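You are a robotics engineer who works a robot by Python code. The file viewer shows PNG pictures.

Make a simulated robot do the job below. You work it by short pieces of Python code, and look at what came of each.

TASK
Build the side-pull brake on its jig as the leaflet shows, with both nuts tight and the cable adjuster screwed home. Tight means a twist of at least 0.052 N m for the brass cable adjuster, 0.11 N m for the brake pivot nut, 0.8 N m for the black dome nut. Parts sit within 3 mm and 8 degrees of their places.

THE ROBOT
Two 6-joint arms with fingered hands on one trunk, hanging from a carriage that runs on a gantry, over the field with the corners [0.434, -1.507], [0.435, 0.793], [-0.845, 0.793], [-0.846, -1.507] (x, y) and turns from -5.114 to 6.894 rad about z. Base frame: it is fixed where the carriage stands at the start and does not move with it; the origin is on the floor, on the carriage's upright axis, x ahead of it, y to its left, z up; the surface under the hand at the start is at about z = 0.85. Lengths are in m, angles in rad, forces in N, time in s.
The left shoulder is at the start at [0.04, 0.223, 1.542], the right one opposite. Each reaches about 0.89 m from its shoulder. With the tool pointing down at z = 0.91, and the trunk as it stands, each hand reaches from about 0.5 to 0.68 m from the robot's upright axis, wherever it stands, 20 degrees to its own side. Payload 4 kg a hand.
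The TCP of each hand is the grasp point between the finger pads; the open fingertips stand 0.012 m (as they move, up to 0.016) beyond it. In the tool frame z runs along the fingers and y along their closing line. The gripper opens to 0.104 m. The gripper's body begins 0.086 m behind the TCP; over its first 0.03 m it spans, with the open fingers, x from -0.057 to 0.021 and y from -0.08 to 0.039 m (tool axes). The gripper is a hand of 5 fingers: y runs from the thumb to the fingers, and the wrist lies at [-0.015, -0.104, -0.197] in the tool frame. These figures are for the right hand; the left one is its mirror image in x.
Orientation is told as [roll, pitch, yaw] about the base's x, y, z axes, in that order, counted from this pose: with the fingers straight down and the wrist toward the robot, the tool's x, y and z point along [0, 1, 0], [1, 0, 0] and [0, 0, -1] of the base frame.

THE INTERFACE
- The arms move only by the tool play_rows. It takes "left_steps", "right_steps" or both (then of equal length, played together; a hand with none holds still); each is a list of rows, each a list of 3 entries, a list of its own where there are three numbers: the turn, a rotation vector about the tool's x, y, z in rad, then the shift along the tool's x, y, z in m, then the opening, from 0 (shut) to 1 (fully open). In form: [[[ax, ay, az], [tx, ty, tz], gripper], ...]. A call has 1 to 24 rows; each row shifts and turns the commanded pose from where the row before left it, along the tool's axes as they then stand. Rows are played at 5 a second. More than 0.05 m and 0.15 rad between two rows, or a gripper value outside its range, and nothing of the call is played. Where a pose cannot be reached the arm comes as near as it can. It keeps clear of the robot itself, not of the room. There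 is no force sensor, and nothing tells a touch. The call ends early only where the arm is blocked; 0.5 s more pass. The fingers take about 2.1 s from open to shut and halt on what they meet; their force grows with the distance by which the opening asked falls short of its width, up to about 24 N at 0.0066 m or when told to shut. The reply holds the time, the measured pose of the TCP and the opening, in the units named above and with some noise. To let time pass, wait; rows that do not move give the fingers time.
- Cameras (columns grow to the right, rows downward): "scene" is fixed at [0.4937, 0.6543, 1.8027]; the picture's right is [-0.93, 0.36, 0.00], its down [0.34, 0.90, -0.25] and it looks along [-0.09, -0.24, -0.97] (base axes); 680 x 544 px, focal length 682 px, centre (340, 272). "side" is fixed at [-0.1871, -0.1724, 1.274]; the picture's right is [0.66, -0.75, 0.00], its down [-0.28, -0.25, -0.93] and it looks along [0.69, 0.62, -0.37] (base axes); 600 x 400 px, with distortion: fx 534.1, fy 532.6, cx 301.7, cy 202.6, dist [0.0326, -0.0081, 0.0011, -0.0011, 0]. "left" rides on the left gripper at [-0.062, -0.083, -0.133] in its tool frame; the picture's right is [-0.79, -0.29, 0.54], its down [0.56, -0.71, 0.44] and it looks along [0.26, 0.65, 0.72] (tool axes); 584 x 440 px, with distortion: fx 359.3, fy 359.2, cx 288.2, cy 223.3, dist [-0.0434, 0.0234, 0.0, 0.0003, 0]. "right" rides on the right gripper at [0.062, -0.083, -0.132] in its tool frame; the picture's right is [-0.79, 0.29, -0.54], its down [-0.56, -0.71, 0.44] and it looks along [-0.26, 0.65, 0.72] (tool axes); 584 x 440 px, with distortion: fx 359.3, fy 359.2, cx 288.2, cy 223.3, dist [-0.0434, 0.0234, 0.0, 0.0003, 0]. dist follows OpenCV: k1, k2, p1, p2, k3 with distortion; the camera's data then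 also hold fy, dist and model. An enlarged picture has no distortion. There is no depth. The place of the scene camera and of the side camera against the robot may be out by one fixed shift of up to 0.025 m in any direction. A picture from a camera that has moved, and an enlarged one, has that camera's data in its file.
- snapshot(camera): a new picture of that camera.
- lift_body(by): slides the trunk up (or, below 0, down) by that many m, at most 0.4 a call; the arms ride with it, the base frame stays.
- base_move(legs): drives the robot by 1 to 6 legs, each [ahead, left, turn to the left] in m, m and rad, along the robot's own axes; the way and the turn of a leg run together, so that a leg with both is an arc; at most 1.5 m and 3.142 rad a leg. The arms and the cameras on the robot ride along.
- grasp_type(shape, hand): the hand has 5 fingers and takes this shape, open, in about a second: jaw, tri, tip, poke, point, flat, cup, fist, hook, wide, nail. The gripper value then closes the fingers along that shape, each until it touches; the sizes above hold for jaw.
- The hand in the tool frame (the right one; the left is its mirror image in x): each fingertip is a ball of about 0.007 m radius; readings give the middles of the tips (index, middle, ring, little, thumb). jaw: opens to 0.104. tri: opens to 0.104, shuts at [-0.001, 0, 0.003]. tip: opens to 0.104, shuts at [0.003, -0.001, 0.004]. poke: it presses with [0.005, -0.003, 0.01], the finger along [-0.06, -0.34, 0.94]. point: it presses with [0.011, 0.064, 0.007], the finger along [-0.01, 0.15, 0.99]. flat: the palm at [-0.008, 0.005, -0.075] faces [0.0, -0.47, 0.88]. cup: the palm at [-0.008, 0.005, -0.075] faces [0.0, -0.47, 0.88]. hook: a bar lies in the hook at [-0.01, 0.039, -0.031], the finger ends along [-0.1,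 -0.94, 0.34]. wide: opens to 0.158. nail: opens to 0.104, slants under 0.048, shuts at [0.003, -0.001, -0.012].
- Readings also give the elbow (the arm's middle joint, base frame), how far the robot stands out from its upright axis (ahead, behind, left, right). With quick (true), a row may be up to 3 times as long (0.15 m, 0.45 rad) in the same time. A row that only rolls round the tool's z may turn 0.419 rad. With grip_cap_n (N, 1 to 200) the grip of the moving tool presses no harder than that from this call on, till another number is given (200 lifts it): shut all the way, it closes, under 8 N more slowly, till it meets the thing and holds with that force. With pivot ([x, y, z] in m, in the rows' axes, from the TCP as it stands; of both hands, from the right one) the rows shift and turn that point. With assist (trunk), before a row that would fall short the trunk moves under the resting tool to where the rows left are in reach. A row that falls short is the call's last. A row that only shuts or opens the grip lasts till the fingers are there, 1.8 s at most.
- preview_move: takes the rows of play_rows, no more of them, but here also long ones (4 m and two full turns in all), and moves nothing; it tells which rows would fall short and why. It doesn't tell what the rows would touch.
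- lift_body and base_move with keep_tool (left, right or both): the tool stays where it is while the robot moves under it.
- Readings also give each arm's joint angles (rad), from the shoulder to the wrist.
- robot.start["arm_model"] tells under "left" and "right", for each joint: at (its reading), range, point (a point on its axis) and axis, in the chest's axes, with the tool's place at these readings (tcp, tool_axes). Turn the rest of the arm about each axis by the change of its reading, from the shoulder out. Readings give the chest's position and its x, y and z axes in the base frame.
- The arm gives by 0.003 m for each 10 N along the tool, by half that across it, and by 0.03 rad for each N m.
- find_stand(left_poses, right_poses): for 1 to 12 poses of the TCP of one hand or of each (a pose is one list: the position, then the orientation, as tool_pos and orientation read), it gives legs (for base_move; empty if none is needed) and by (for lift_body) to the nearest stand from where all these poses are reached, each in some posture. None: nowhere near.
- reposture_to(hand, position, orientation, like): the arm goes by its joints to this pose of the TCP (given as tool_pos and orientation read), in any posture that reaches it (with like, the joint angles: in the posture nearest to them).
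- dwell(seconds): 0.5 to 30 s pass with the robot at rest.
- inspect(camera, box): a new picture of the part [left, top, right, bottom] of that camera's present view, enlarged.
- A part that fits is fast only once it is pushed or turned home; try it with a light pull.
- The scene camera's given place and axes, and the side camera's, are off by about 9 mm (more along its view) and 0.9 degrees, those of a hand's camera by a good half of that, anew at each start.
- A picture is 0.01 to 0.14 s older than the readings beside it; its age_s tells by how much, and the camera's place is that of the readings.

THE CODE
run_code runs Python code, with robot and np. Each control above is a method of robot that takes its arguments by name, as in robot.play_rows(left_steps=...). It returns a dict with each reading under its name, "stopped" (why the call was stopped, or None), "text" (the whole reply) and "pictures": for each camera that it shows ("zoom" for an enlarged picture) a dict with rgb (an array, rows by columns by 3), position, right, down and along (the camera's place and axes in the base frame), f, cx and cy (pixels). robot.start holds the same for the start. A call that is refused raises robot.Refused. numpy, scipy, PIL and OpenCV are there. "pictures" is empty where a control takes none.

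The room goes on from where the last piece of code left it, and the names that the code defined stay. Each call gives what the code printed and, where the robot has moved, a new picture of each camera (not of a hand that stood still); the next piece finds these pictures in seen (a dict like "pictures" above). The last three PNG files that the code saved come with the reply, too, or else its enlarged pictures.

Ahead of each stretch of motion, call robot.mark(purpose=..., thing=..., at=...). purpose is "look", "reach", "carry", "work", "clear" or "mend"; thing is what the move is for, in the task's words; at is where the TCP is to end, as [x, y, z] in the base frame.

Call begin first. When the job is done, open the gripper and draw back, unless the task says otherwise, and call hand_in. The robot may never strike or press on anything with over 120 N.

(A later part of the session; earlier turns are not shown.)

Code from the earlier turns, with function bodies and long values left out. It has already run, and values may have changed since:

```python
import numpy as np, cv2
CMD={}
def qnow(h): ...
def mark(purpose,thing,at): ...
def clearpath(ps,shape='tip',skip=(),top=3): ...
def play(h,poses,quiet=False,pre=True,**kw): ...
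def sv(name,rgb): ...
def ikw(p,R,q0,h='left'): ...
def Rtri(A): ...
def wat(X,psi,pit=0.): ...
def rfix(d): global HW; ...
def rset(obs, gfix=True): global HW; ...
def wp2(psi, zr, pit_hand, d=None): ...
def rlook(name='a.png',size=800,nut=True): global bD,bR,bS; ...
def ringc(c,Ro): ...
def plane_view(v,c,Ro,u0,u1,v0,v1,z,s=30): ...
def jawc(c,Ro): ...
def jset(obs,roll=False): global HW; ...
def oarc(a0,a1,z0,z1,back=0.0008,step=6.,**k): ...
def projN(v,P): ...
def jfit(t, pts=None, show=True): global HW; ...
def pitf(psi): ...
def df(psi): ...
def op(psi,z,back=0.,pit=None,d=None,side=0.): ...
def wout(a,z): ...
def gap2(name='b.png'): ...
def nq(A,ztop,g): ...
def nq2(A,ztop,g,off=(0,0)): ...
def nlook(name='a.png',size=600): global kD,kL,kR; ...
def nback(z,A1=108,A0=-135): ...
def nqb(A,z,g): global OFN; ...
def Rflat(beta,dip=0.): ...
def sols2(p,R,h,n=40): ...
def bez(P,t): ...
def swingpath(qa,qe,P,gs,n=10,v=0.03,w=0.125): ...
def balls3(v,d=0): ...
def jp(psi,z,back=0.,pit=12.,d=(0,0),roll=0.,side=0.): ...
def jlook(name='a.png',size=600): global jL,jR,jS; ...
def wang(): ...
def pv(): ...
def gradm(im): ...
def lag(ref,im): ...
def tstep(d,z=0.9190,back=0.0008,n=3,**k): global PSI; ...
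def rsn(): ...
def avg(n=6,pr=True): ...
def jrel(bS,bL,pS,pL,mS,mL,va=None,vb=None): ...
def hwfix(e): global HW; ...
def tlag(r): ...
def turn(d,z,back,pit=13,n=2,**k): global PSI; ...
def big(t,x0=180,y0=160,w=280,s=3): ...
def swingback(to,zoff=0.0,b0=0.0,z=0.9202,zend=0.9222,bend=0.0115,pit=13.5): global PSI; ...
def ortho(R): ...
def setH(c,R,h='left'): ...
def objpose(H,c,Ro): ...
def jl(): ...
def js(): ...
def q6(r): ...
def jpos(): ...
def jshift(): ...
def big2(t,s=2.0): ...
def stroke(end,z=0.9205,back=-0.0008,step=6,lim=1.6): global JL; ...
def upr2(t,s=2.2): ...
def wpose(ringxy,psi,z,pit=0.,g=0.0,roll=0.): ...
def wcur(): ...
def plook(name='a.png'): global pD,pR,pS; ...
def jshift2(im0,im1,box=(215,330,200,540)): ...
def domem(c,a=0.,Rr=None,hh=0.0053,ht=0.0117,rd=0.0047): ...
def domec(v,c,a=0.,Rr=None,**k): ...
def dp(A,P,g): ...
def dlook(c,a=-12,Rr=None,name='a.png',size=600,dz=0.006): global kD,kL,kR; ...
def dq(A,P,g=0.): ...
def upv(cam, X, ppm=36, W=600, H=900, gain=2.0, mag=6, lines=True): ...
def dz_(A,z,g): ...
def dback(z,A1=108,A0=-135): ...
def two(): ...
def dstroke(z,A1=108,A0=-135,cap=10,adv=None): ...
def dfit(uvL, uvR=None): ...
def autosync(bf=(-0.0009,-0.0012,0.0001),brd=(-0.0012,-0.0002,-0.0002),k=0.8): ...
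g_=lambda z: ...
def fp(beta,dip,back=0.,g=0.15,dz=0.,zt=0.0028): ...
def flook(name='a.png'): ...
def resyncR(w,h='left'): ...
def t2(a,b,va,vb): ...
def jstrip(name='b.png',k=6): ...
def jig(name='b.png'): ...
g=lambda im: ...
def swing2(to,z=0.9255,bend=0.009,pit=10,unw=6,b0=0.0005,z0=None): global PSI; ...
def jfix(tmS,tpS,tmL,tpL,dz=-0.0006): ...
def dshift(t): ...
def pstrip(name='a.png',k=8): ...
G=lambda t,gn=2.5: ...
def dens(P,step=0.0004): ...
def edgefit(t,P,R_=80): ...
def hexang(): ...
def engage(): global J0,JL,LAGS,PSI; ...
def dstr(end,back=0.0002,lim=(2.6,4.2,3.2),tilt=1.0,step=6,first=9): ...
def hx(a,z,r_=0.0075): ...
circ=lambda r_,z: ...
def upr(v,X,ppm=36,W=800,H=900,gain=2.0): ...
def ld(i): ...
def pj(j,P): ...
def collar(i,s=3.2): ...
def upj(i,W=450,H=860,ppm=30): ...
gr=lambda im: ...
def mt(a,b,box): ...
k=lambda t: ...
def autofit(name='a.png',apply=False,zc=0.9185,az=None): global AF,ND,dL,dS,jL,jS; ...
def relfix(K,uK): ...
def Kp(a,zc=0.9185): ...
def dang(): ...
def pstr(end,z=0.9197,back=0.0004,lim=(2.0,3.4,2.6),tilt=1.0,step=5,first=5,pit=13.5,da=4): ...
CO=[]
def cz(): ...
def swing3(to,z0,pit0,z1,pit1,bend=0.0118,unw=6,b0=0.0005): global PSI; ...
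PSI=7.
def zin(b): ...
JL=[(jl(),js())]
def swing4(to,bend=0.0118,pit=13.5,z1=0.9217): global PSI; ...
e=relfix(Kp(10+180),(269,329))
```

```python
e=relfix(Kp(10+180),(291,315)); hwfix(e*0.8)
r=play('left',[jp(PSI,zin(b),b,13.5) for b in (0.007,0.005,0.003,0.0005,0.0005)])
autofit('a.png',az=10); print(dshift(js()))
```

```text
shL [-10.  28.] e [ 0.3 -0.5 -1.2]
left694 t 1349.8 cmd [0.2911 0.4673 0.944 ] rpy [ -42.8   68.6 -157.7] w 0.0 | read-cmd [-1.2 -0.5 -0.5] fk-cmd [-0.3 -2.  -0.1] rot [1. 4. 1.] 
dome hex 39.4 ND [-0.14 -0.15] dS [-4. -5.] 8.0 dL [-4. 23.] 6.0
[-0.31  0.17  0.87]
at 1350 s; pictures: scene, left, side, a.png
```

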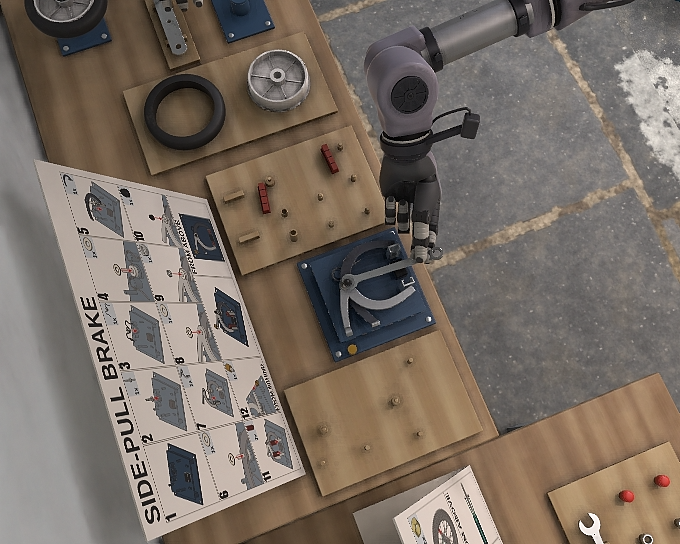

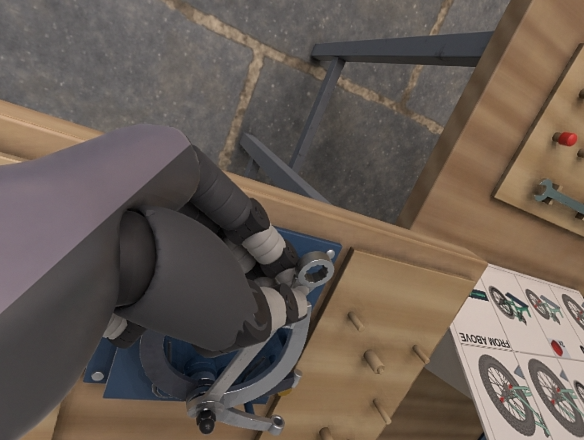

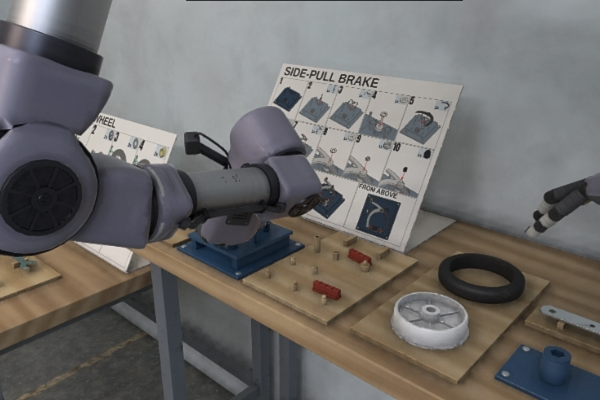

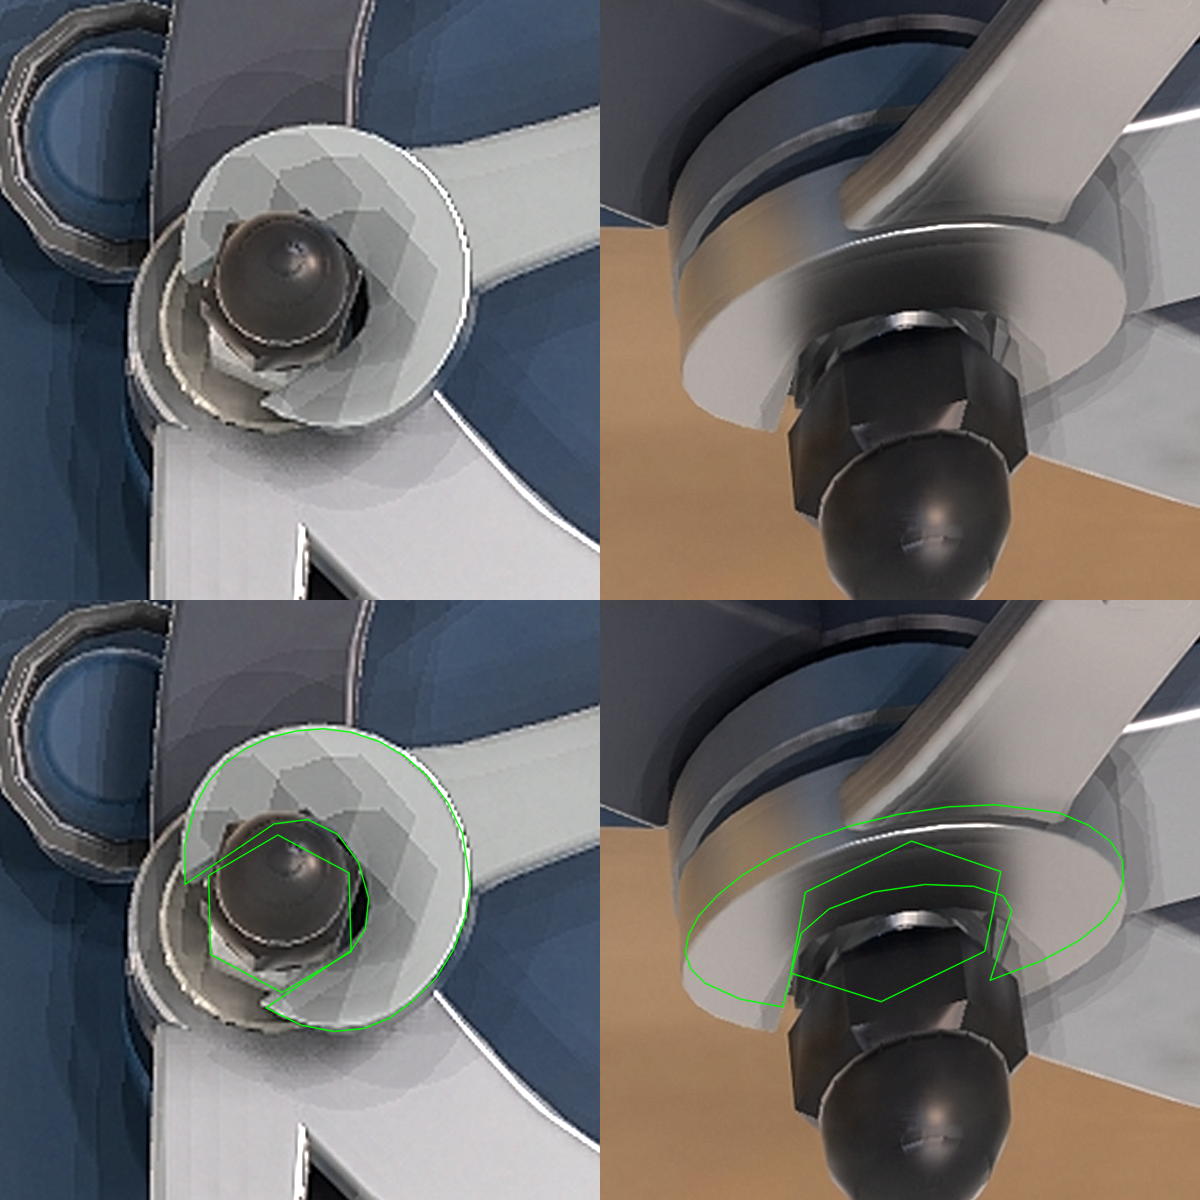

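```python
mark('work','brake pivot nut',list(jp(-30,0.9197,0.0004,13.5)[0]))
LAGS=[]; J0=jl()['rgb']; JL=[(jl(),js())]; LAGS.append((PSI,None))
ok=pstr(-20,z=0.9199,back=0.0005,first=4,step=3,lim=(2.6,3.8,2.4),tilt=0.9,da=8)
pstrip('a.png',8); jstrip('b.png',6)
```

```text
dome angle 40.5
psi -8.0 lag fk,read | in, z [-0.   0.9 -0.7 -0.6]
    (0.43, 0.04, 0.9) dome [-0.36  0.18  0.9 ] 45.4
psi -11.0 lag fk,read | in, z [ 0.3  1.7 -0.9 -1.2]
    (0.74, 0.2, 0.85) dome [-0.34  0.22  0.9 ] 44.9
psi -14.0 lag fk,read | in, z [ 4.1  3.7 -1.6 -0.9]
    (2.34, 0.27, 0.76) dome [-0.3   0.34  0.88] 41.3
stop
at 1352 s; pictures: scene, left, side, a.png, b.png
```

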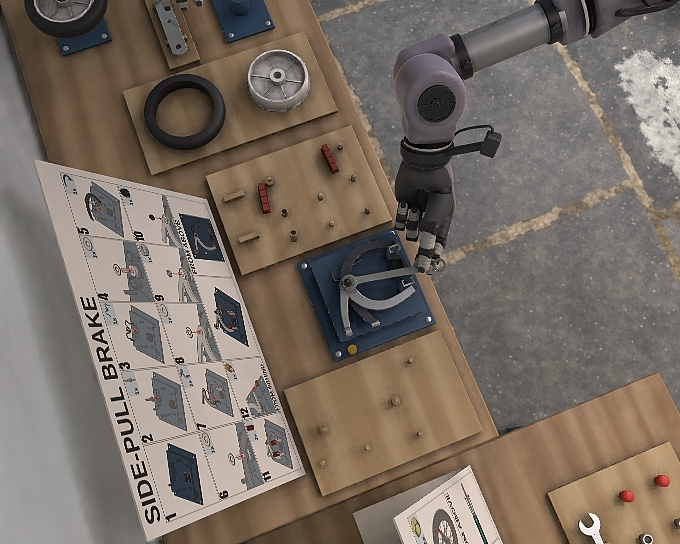

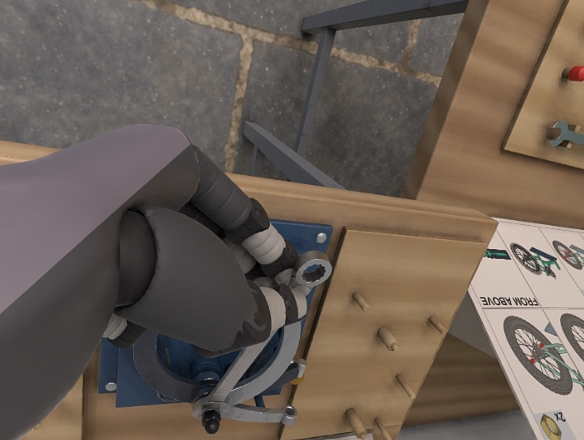

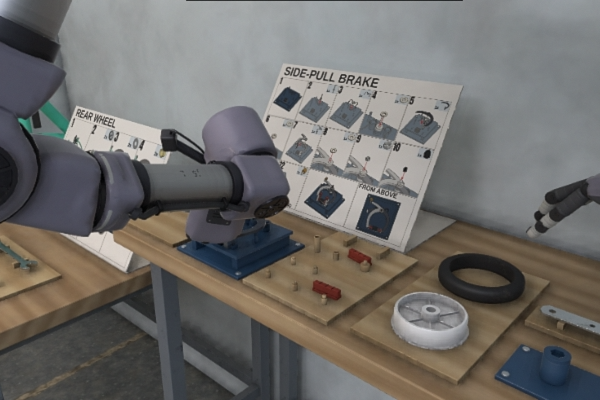

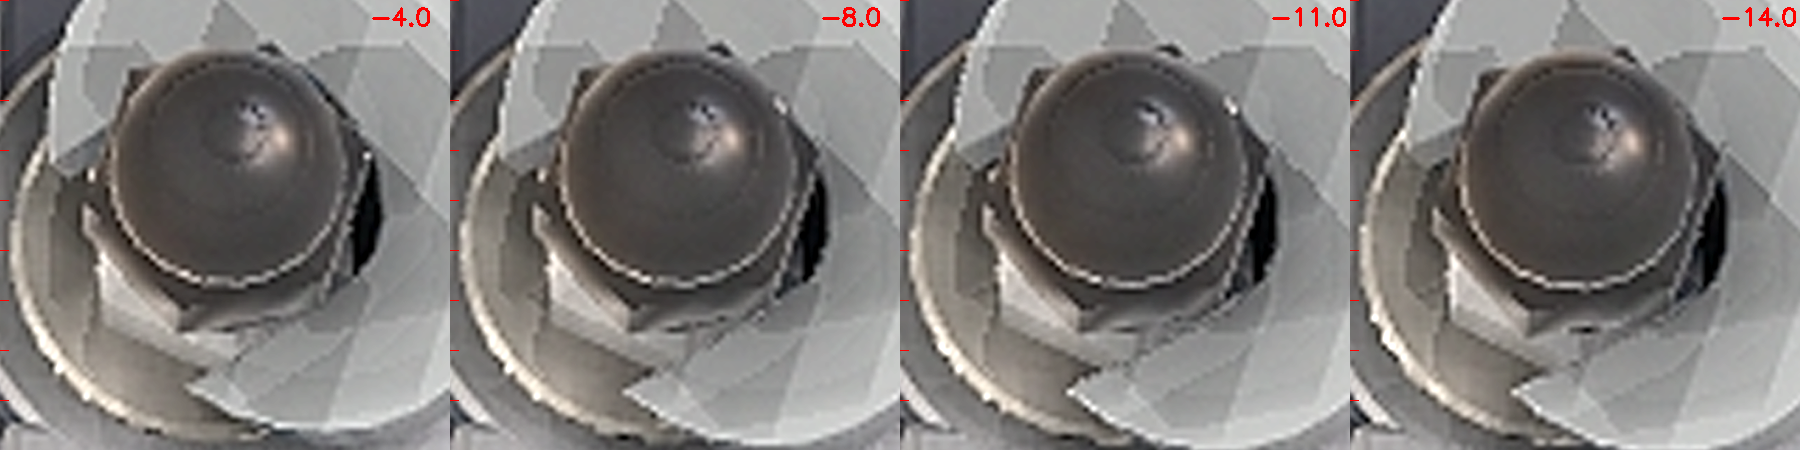

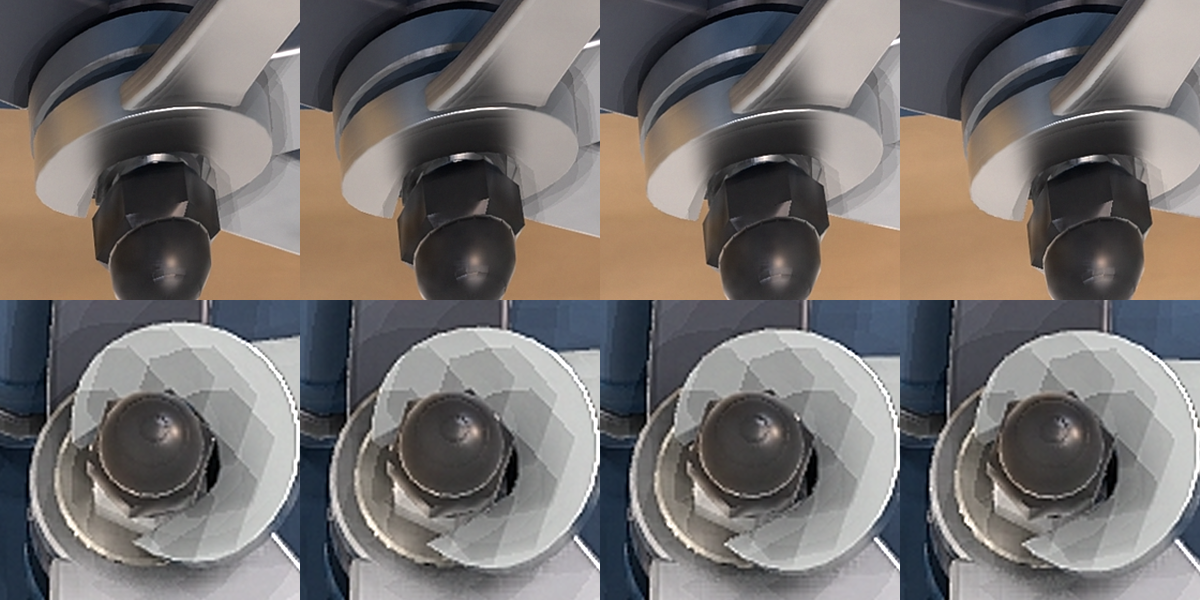

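```python
JL.append((jl(),js())); LAGS.append((PSI,None)); print(dang(),dshift(JL[-1][1])); CO=[CO[-1]]; cz()
L=turn(-5,0.9199,0.0005,pit=13.5,n=2); s=jshift(); JL.append((jl(),js())); print('   ',s,dshift(JL[-1][1]),dang()); cz()
pstrip('a.png',4); sv('b.png',np.vstack(CO[-3:]))
```

```text
41.5 [-0.3   0.34  0.88]
psi -9.0 lag fk,read | in, z [ 0.1  0.  -0.1  0.1]
    (0.94, -0.2, 0.87) [-0.33  0.26  0.88] 45.4
at 1353 s; pictures: scene, left, side, a.png, b.png
```

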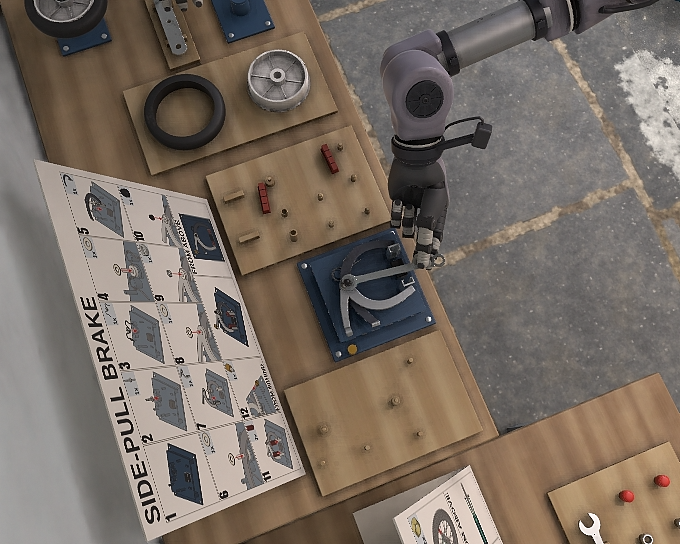

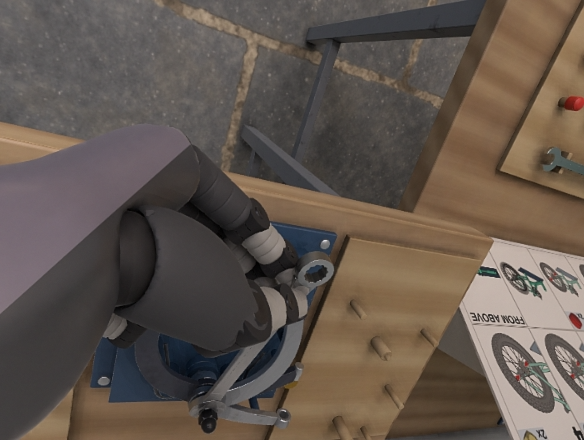

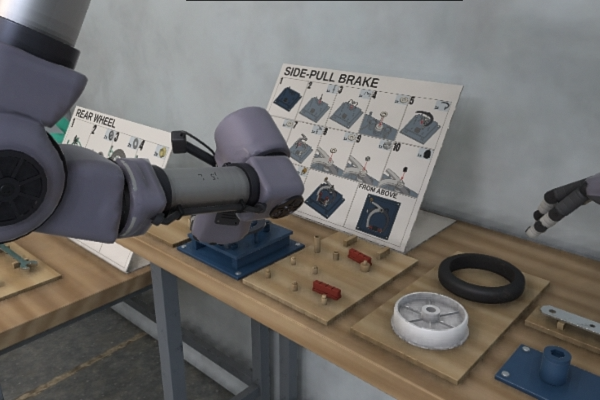

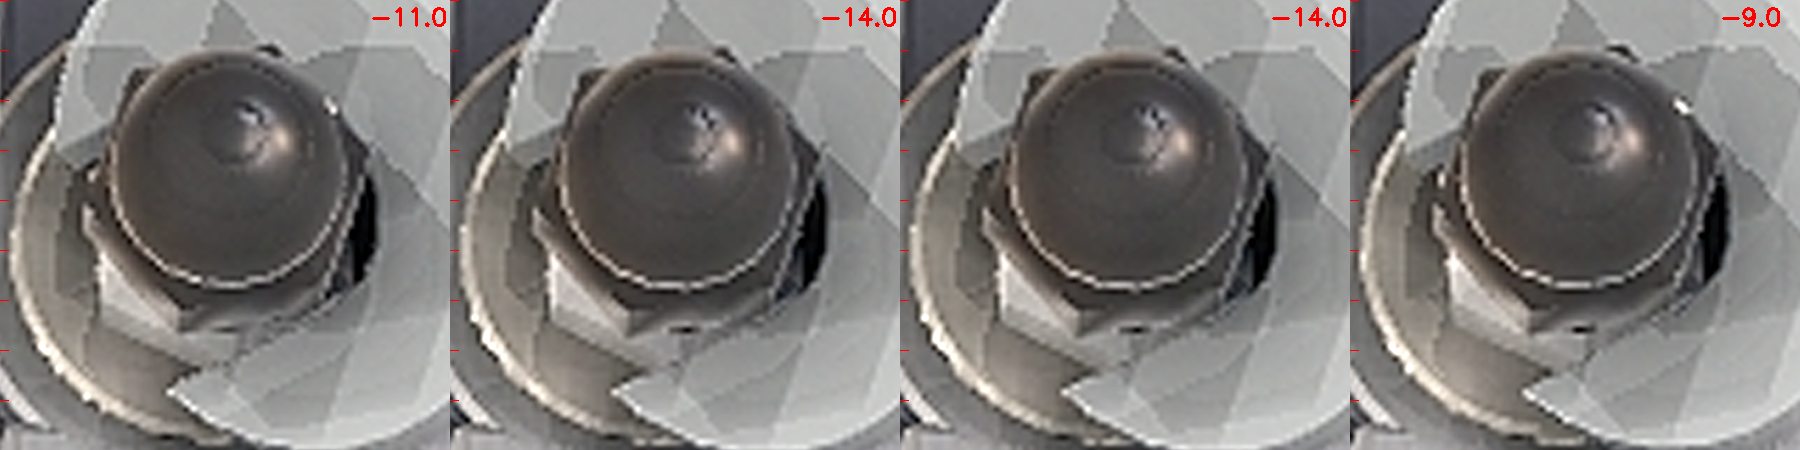

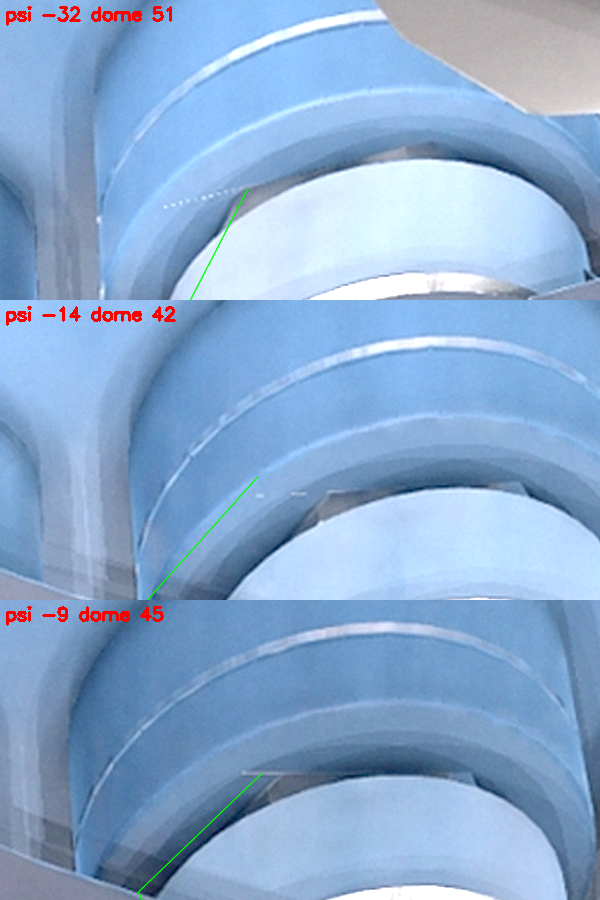

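```python
def swing5(to,z1=0.9262,pit1=10,bend=0.010):
    global PSI
    ps=[jp(PSI+u,zin(b)+0.0002,back=b,pit=13.5) for u,b in ((1.5,0.001),(3,0.003),(3.5,0.006),(4,0.0095),(5.5,0.0135))]
    a0=PSI+5.5; z0=zin(0.0135); n=int(abs(to-a0)/6.5)+2; tt=np.linspace(0,1,n+1)[1:]; tt=tt*tt*(3-2*tt)*0.5+0.5*tt
    k=lambda t:max(0,(t-0.7)/0.3)
    ps+=[jp(a0+(to-a0)*t,z0+(z1+0.0008-z0)*min(1,1.4*t),back=0.0145+(bend-0.0145)*k(t),pit=13.5+(pit1-13.5)*t) for t in tt]
    ps+=[ps[-1]]
    cl=clearpath(ps,'tri',skip=('wrench','ring','dome','bolt')); print(cl[:2])
    if cl[0][0]<2.0: raise RuntimeError(str(cl))
    r=play('left',ps); PSI=float(to); return r
mark('reach','black dome nut',list(jp(33,0.927,0.010,10)[0]))
r=swing5(33,bend=0.0115)
autofit('a.png',zc=0.9262)
```

```text
[(13.2, 'middle', 'hL', 0), (16.6, 'middle', 'hD', 8)]
left699 t 1355.9 cmd [0.3008 0.3948 0.9451] rpy [ -40.    72.2 -118. ] w 0.0 | read-cmd [-0.6 -0.2 -0.4] fk-cmd [-1.  -1.5 -0.4] rot [-0. -1.  2.] 
dome hex 50.7 ND [-0.19 -0.14] dS [17. -1.] 8.8 dL [ 2. 26.] 6.6
at 1356 s; pictures: scene, left, side, a.png
```

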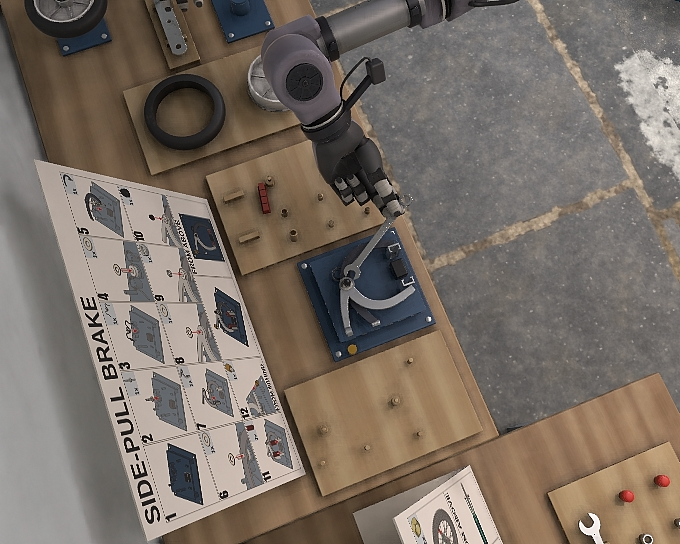

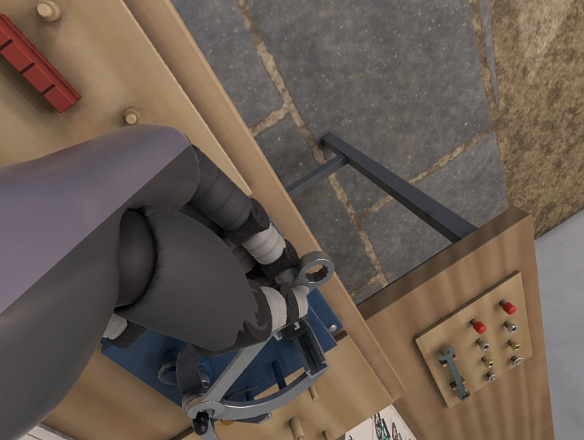

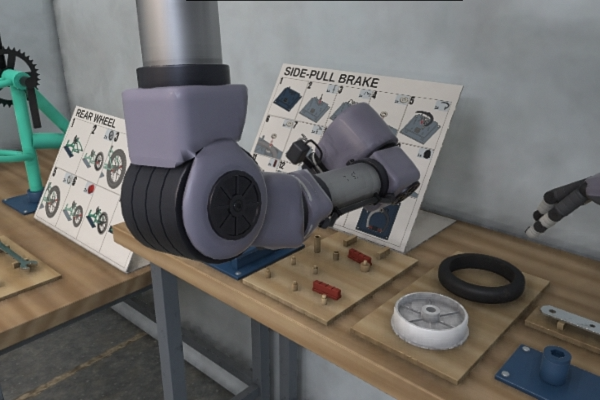

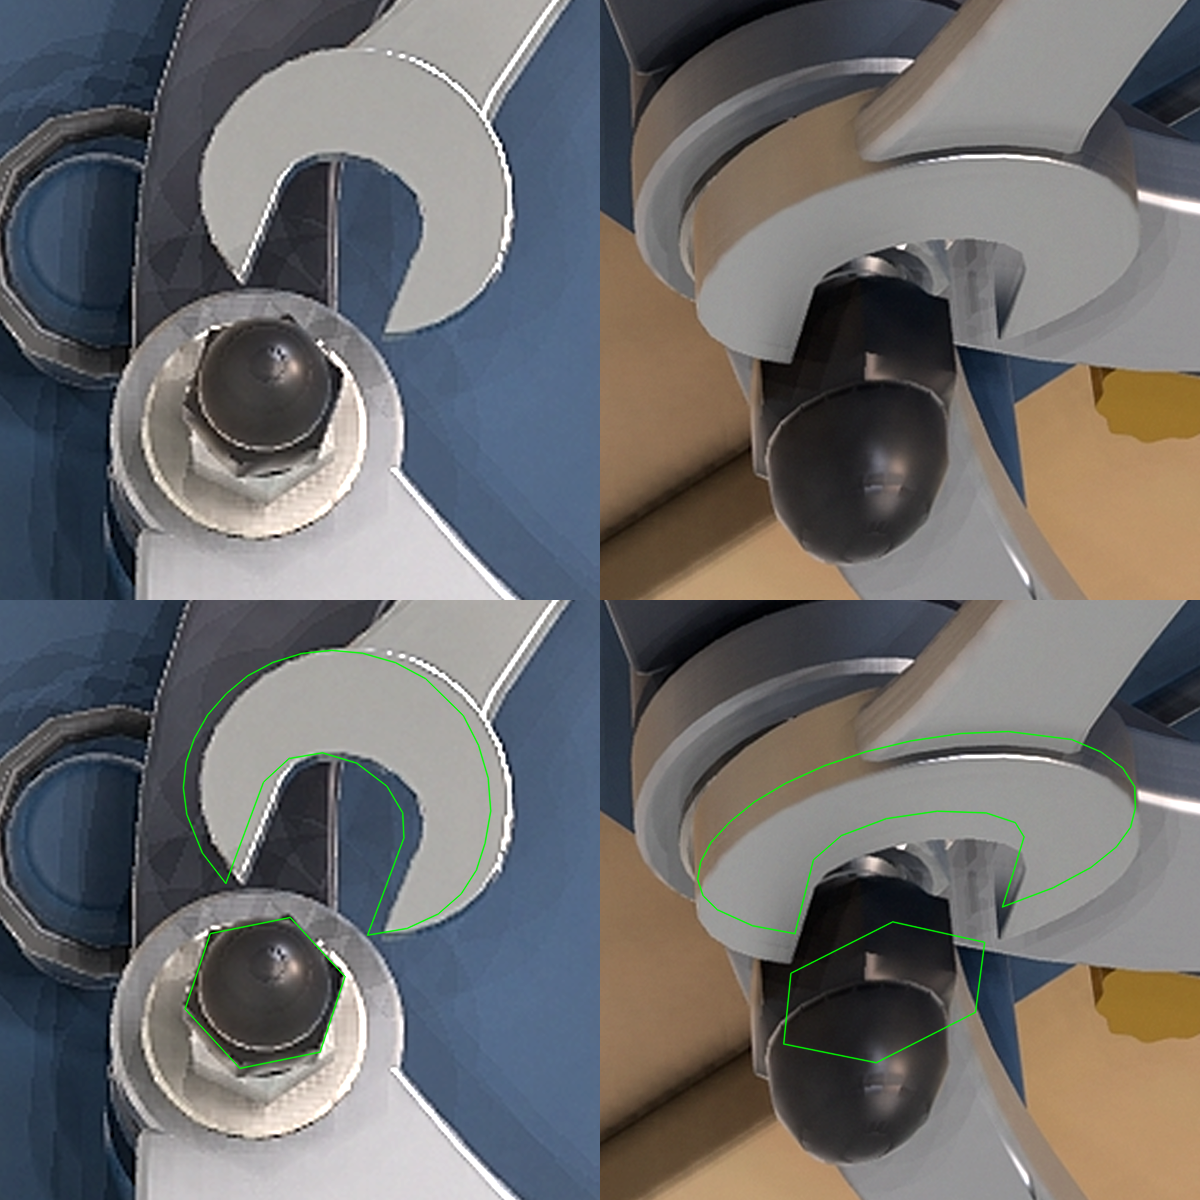

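```python
e=relfix(Kp(50.5+180,0.9262),(264,352)); hwfix(e); PSI=35.
r=play('left',[jp(PSI,0.9267,0.0112,10),jp(PSI,0.9265,0.0088,10),jp(PSI,0.9265,0.0088,10)])
autofit('a.png',zc=0.9262)
```

```text
shL [-29.  31.] e [-1.1  0.4  0.3]
left700 t 1356.8 cmd [0.3055 0.394  0.9445] rpy [ -40.    72.1 -116.5] w 0.0 | read-cmd [-1.7 -0.8 -0.3] fk-cmd [-1.  -2.7 -0.6] rot [ 0. -0.  3.] 
dome hex 52.7 ND [-0.19 -0.14] dS [ 2. -6.] 8.6 dL [-23.  30.] 7.1
at 1357 s; pictures: scene, left, side, a.png
```

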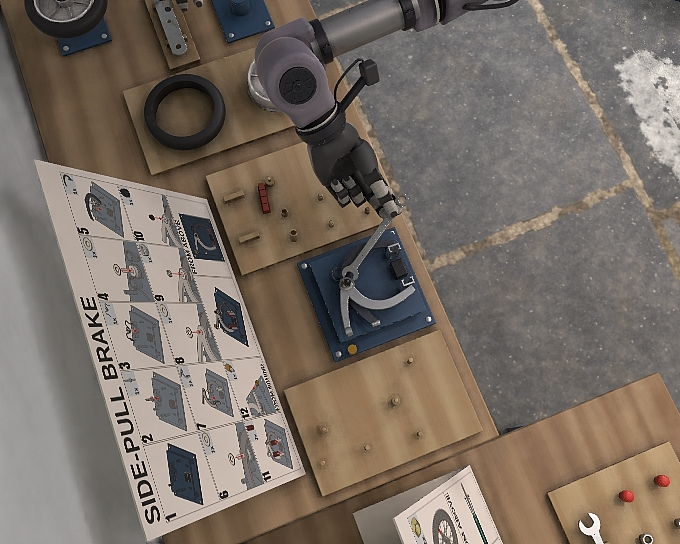

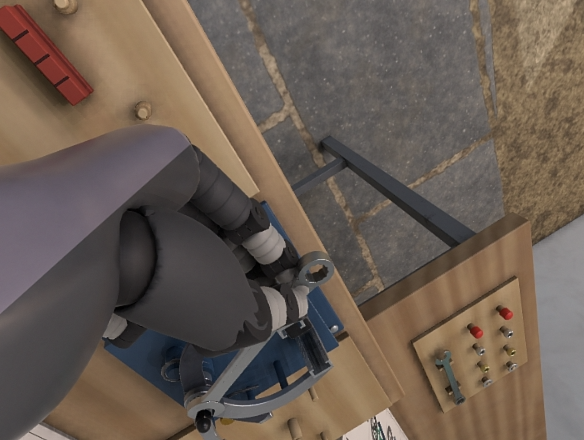

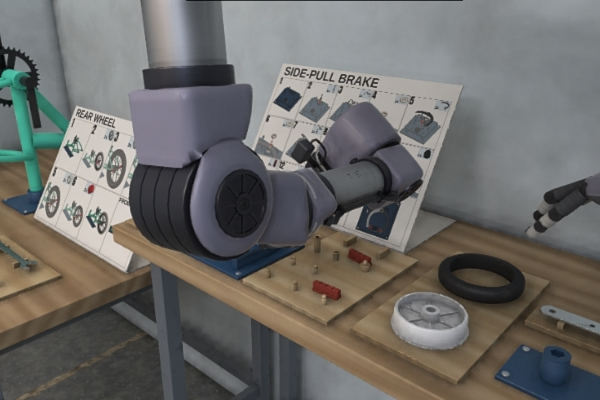

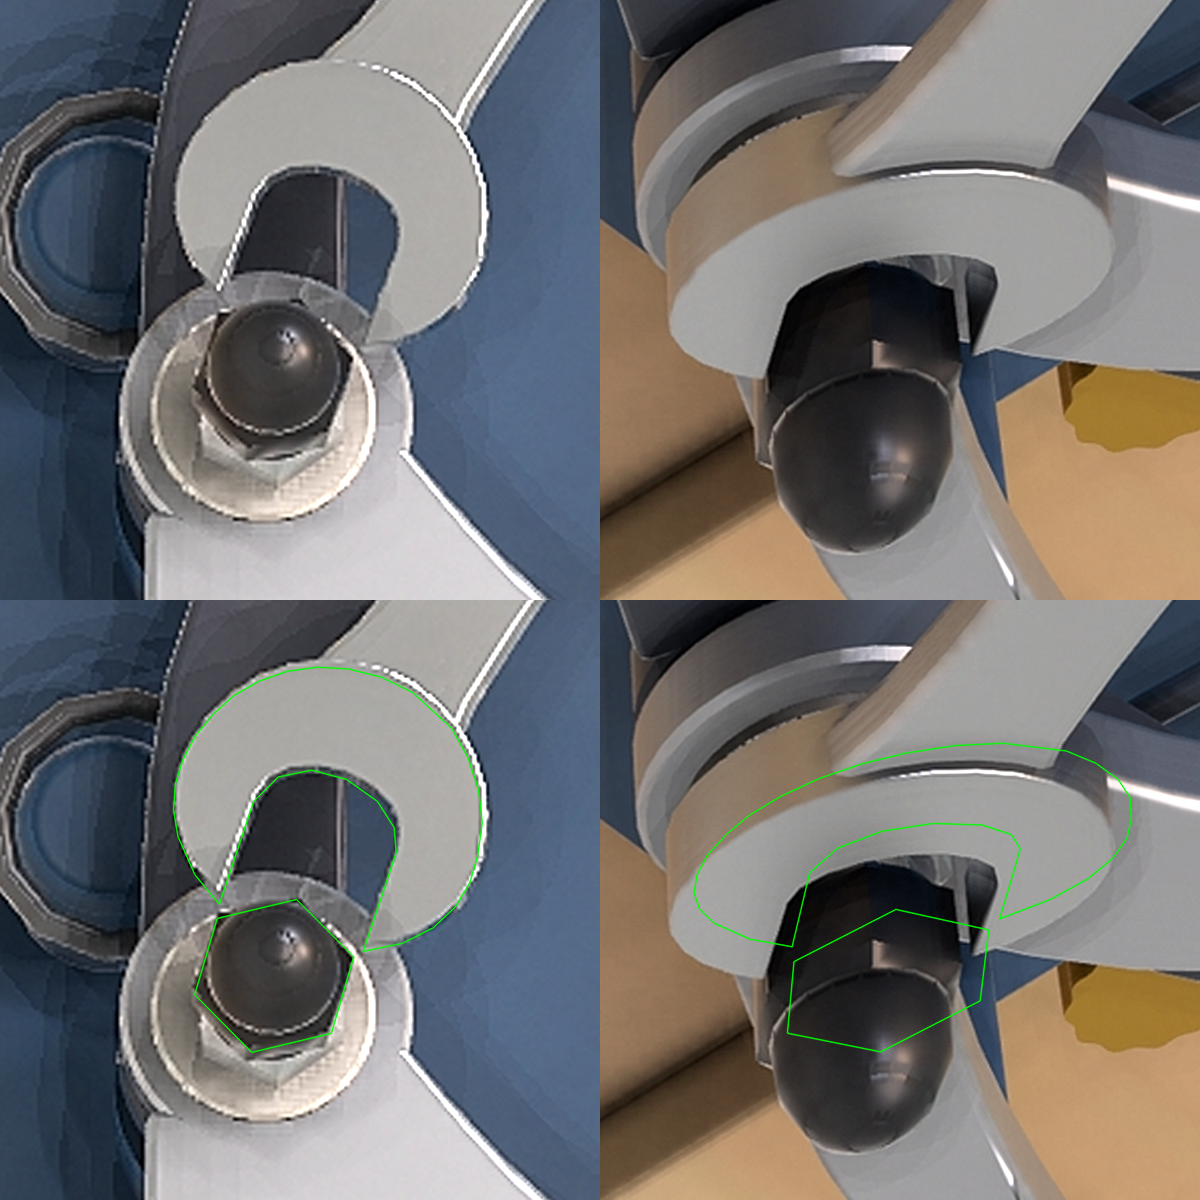

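```python
r=play('left',[jp(PSI,z,b,10) for b,z in ((0.006,0.9262),(0.003,0.926),(0.0,0.926),(0.0,0.926))])
mark('work','black dome nut',list(jp(22,0.926,0.0,10)[0]))
LAGS=[]; J0=jl()['rgb']; JL=[(jl(),js())]; LAGS.append((PSI,tlag(r))); print(LAGS)
CO=[]; cz()
ok=pstr(19,z=0.926,back=0.0,first=5,step=2.5,lim=(4.0,4.8,3.2),tilt=0.9,da=5,pit=10); cz()
pstrip('a.png',8); jstrip('b.png',6); sv('c.png',np.vstack(CO))
```

```text
left701 t 1357.8 cmd [0.3112 0.4008 0.944 ] rpy [ -40.2   72.2 -116.7] w 0.0 | read-cmd [-0.5 -0.4 -2.1] fk-cmd [-1.  -1.9 -0.6] rot [ 3. -1.  2.] 
[(35.0, array([-1.3,  0. , -0.6, -0.7]))]
dome angle 50.9
psi 30.0 lag fk,read | in, z [-1.3  0.2 -0.8 -0.1]
    (0.27, 0.08, 0.95) dome [-0.31  0.17  0.88] 52.1
psi 27.5 lag fk,read | in, z [-0.2  0.6 -1.4 -0.7]
    (0.04, 0.12, 0.94) dome [-0.36  0.18  0.89] 53.5
psi 25.0 lag fk,read | in, z [ 1.4  1.3 -1.1 -1. ]
    (1.48, 0.2, 0.88) dome [-0.3   0.34  0.9 ] 53.4
psi 22.5 lag fk,read | in, z [ 0.7  1.  -0.3 -0.7]
    (1.05, 0.51, 0.89) dome [-0.28  0.38  0.88] 49.5
psi 20.0 lag fk,read | in, z [ 0.2  0.3 -1.8 -1.1]
    (1.37, 0.59, 0.86) dome [-0.18  0.53  0.9 ] 45.8
stop
at 1362 s; pictures: scene, left, side, a.png, b.png, c.png
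```

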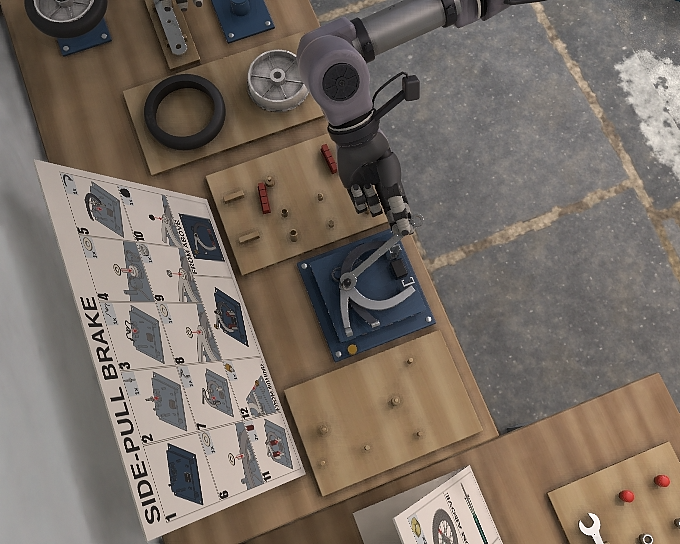

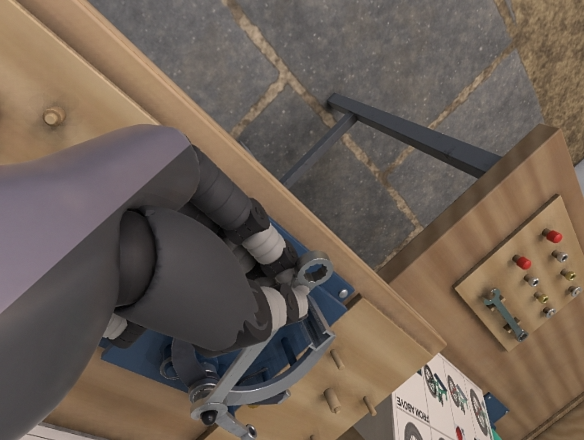

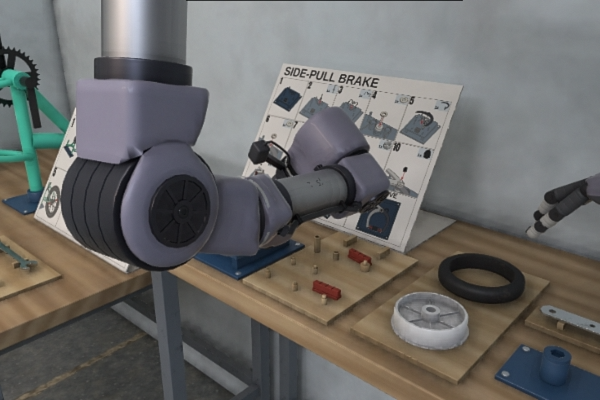

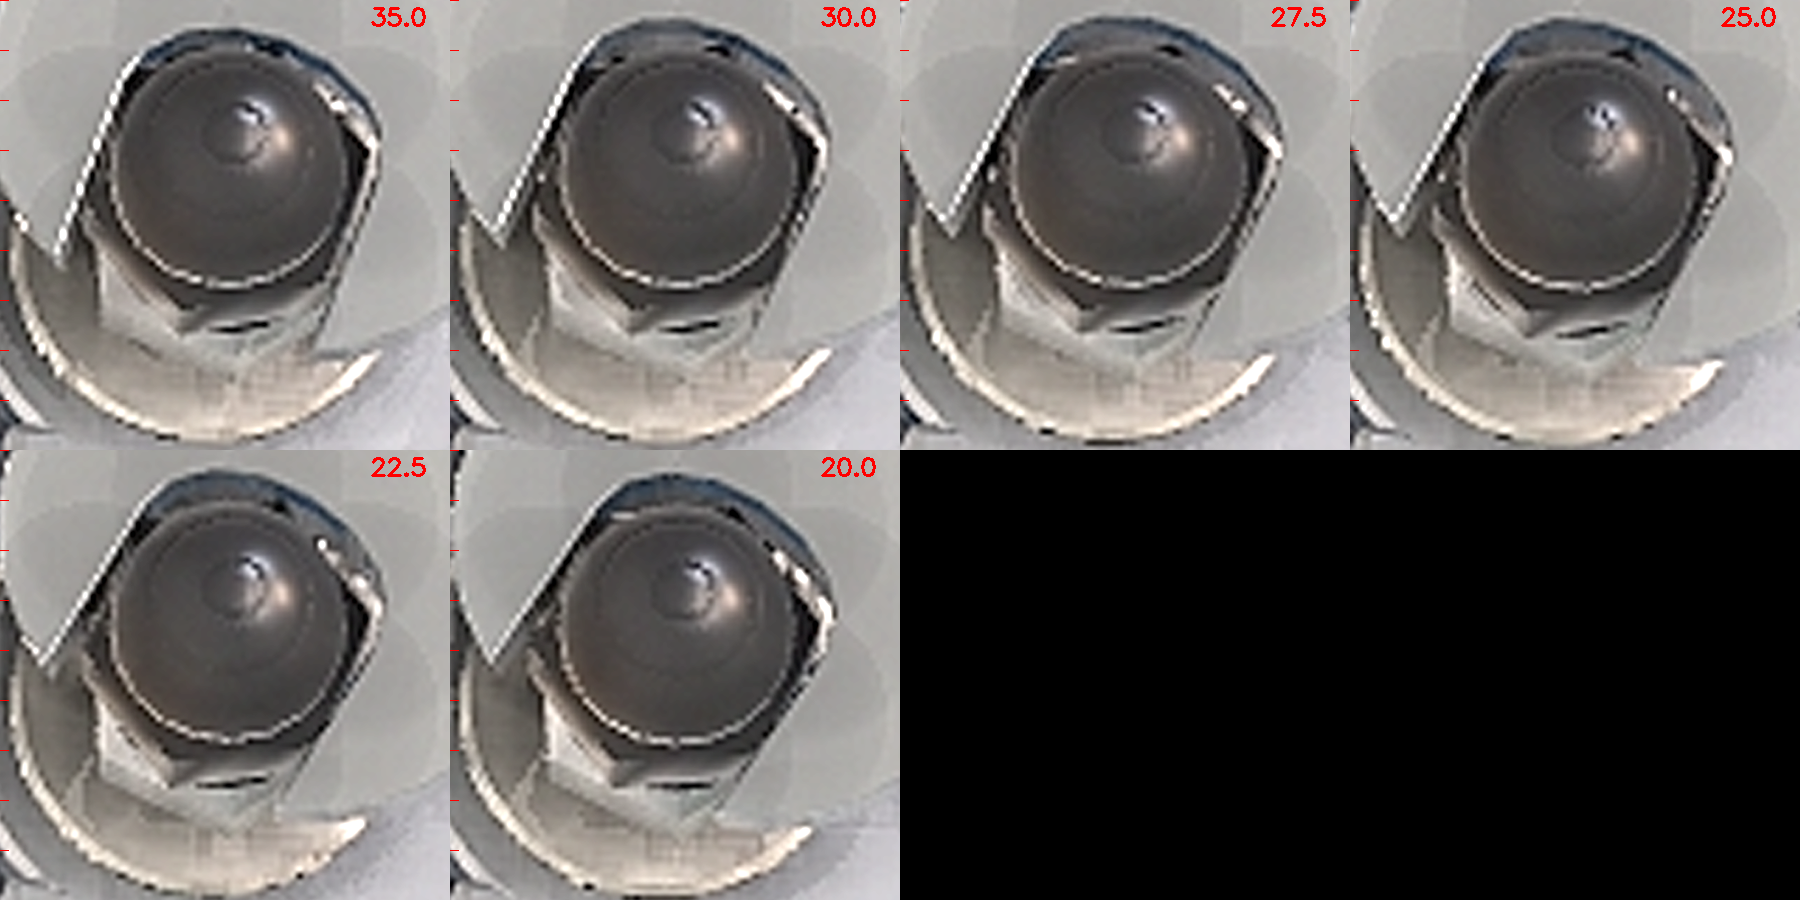

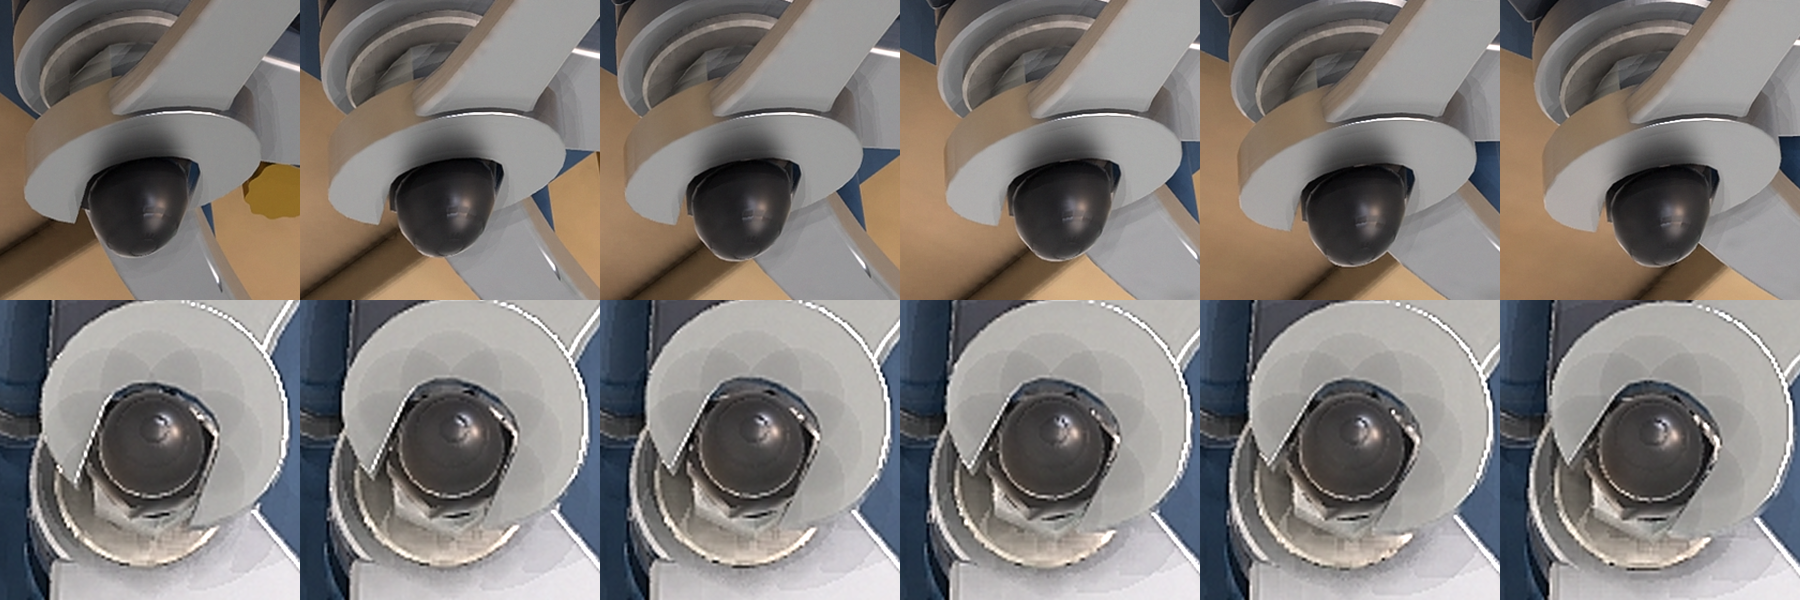

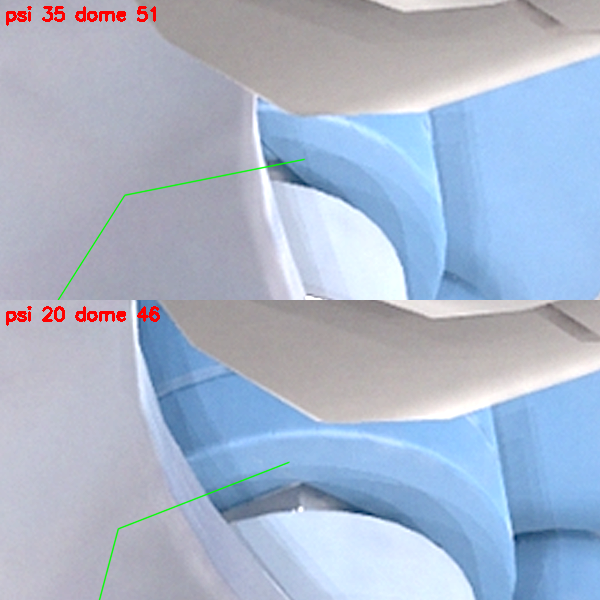

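```python
p,R=CMD['left']; f=np.radians(25); t=np.array([-np.sin(f),np.cos(f),0]); tl=R.T@t; print('force dir in tool',tl.round(2),'mm per N',(0.3*tl[2]**2+0.15*(1-tl[2]**2)).round(3))
L=turn(-5,0.926,0.0002,pit=10,n=2); s=jshift(); JL.append((jl(),js())); print('   ',s,dshift(JL[-1][1]),dang()); cz()
pstrip('a.png',4); sv('b.png',np.vstack(CO[-3:]))
```

```text
force dir in tool [-0.46 -0.12  0.88] mm per N 0.266
psi 25.0 lag fk,read | in, z [-1.  -0.7  0.2 -0.4]
    (0.08, 0.23, 0.93) [-0.13  0.14  0.9 ] 45.2
at 1363 s; pictures: scene, left, side, a.png, b.png
```

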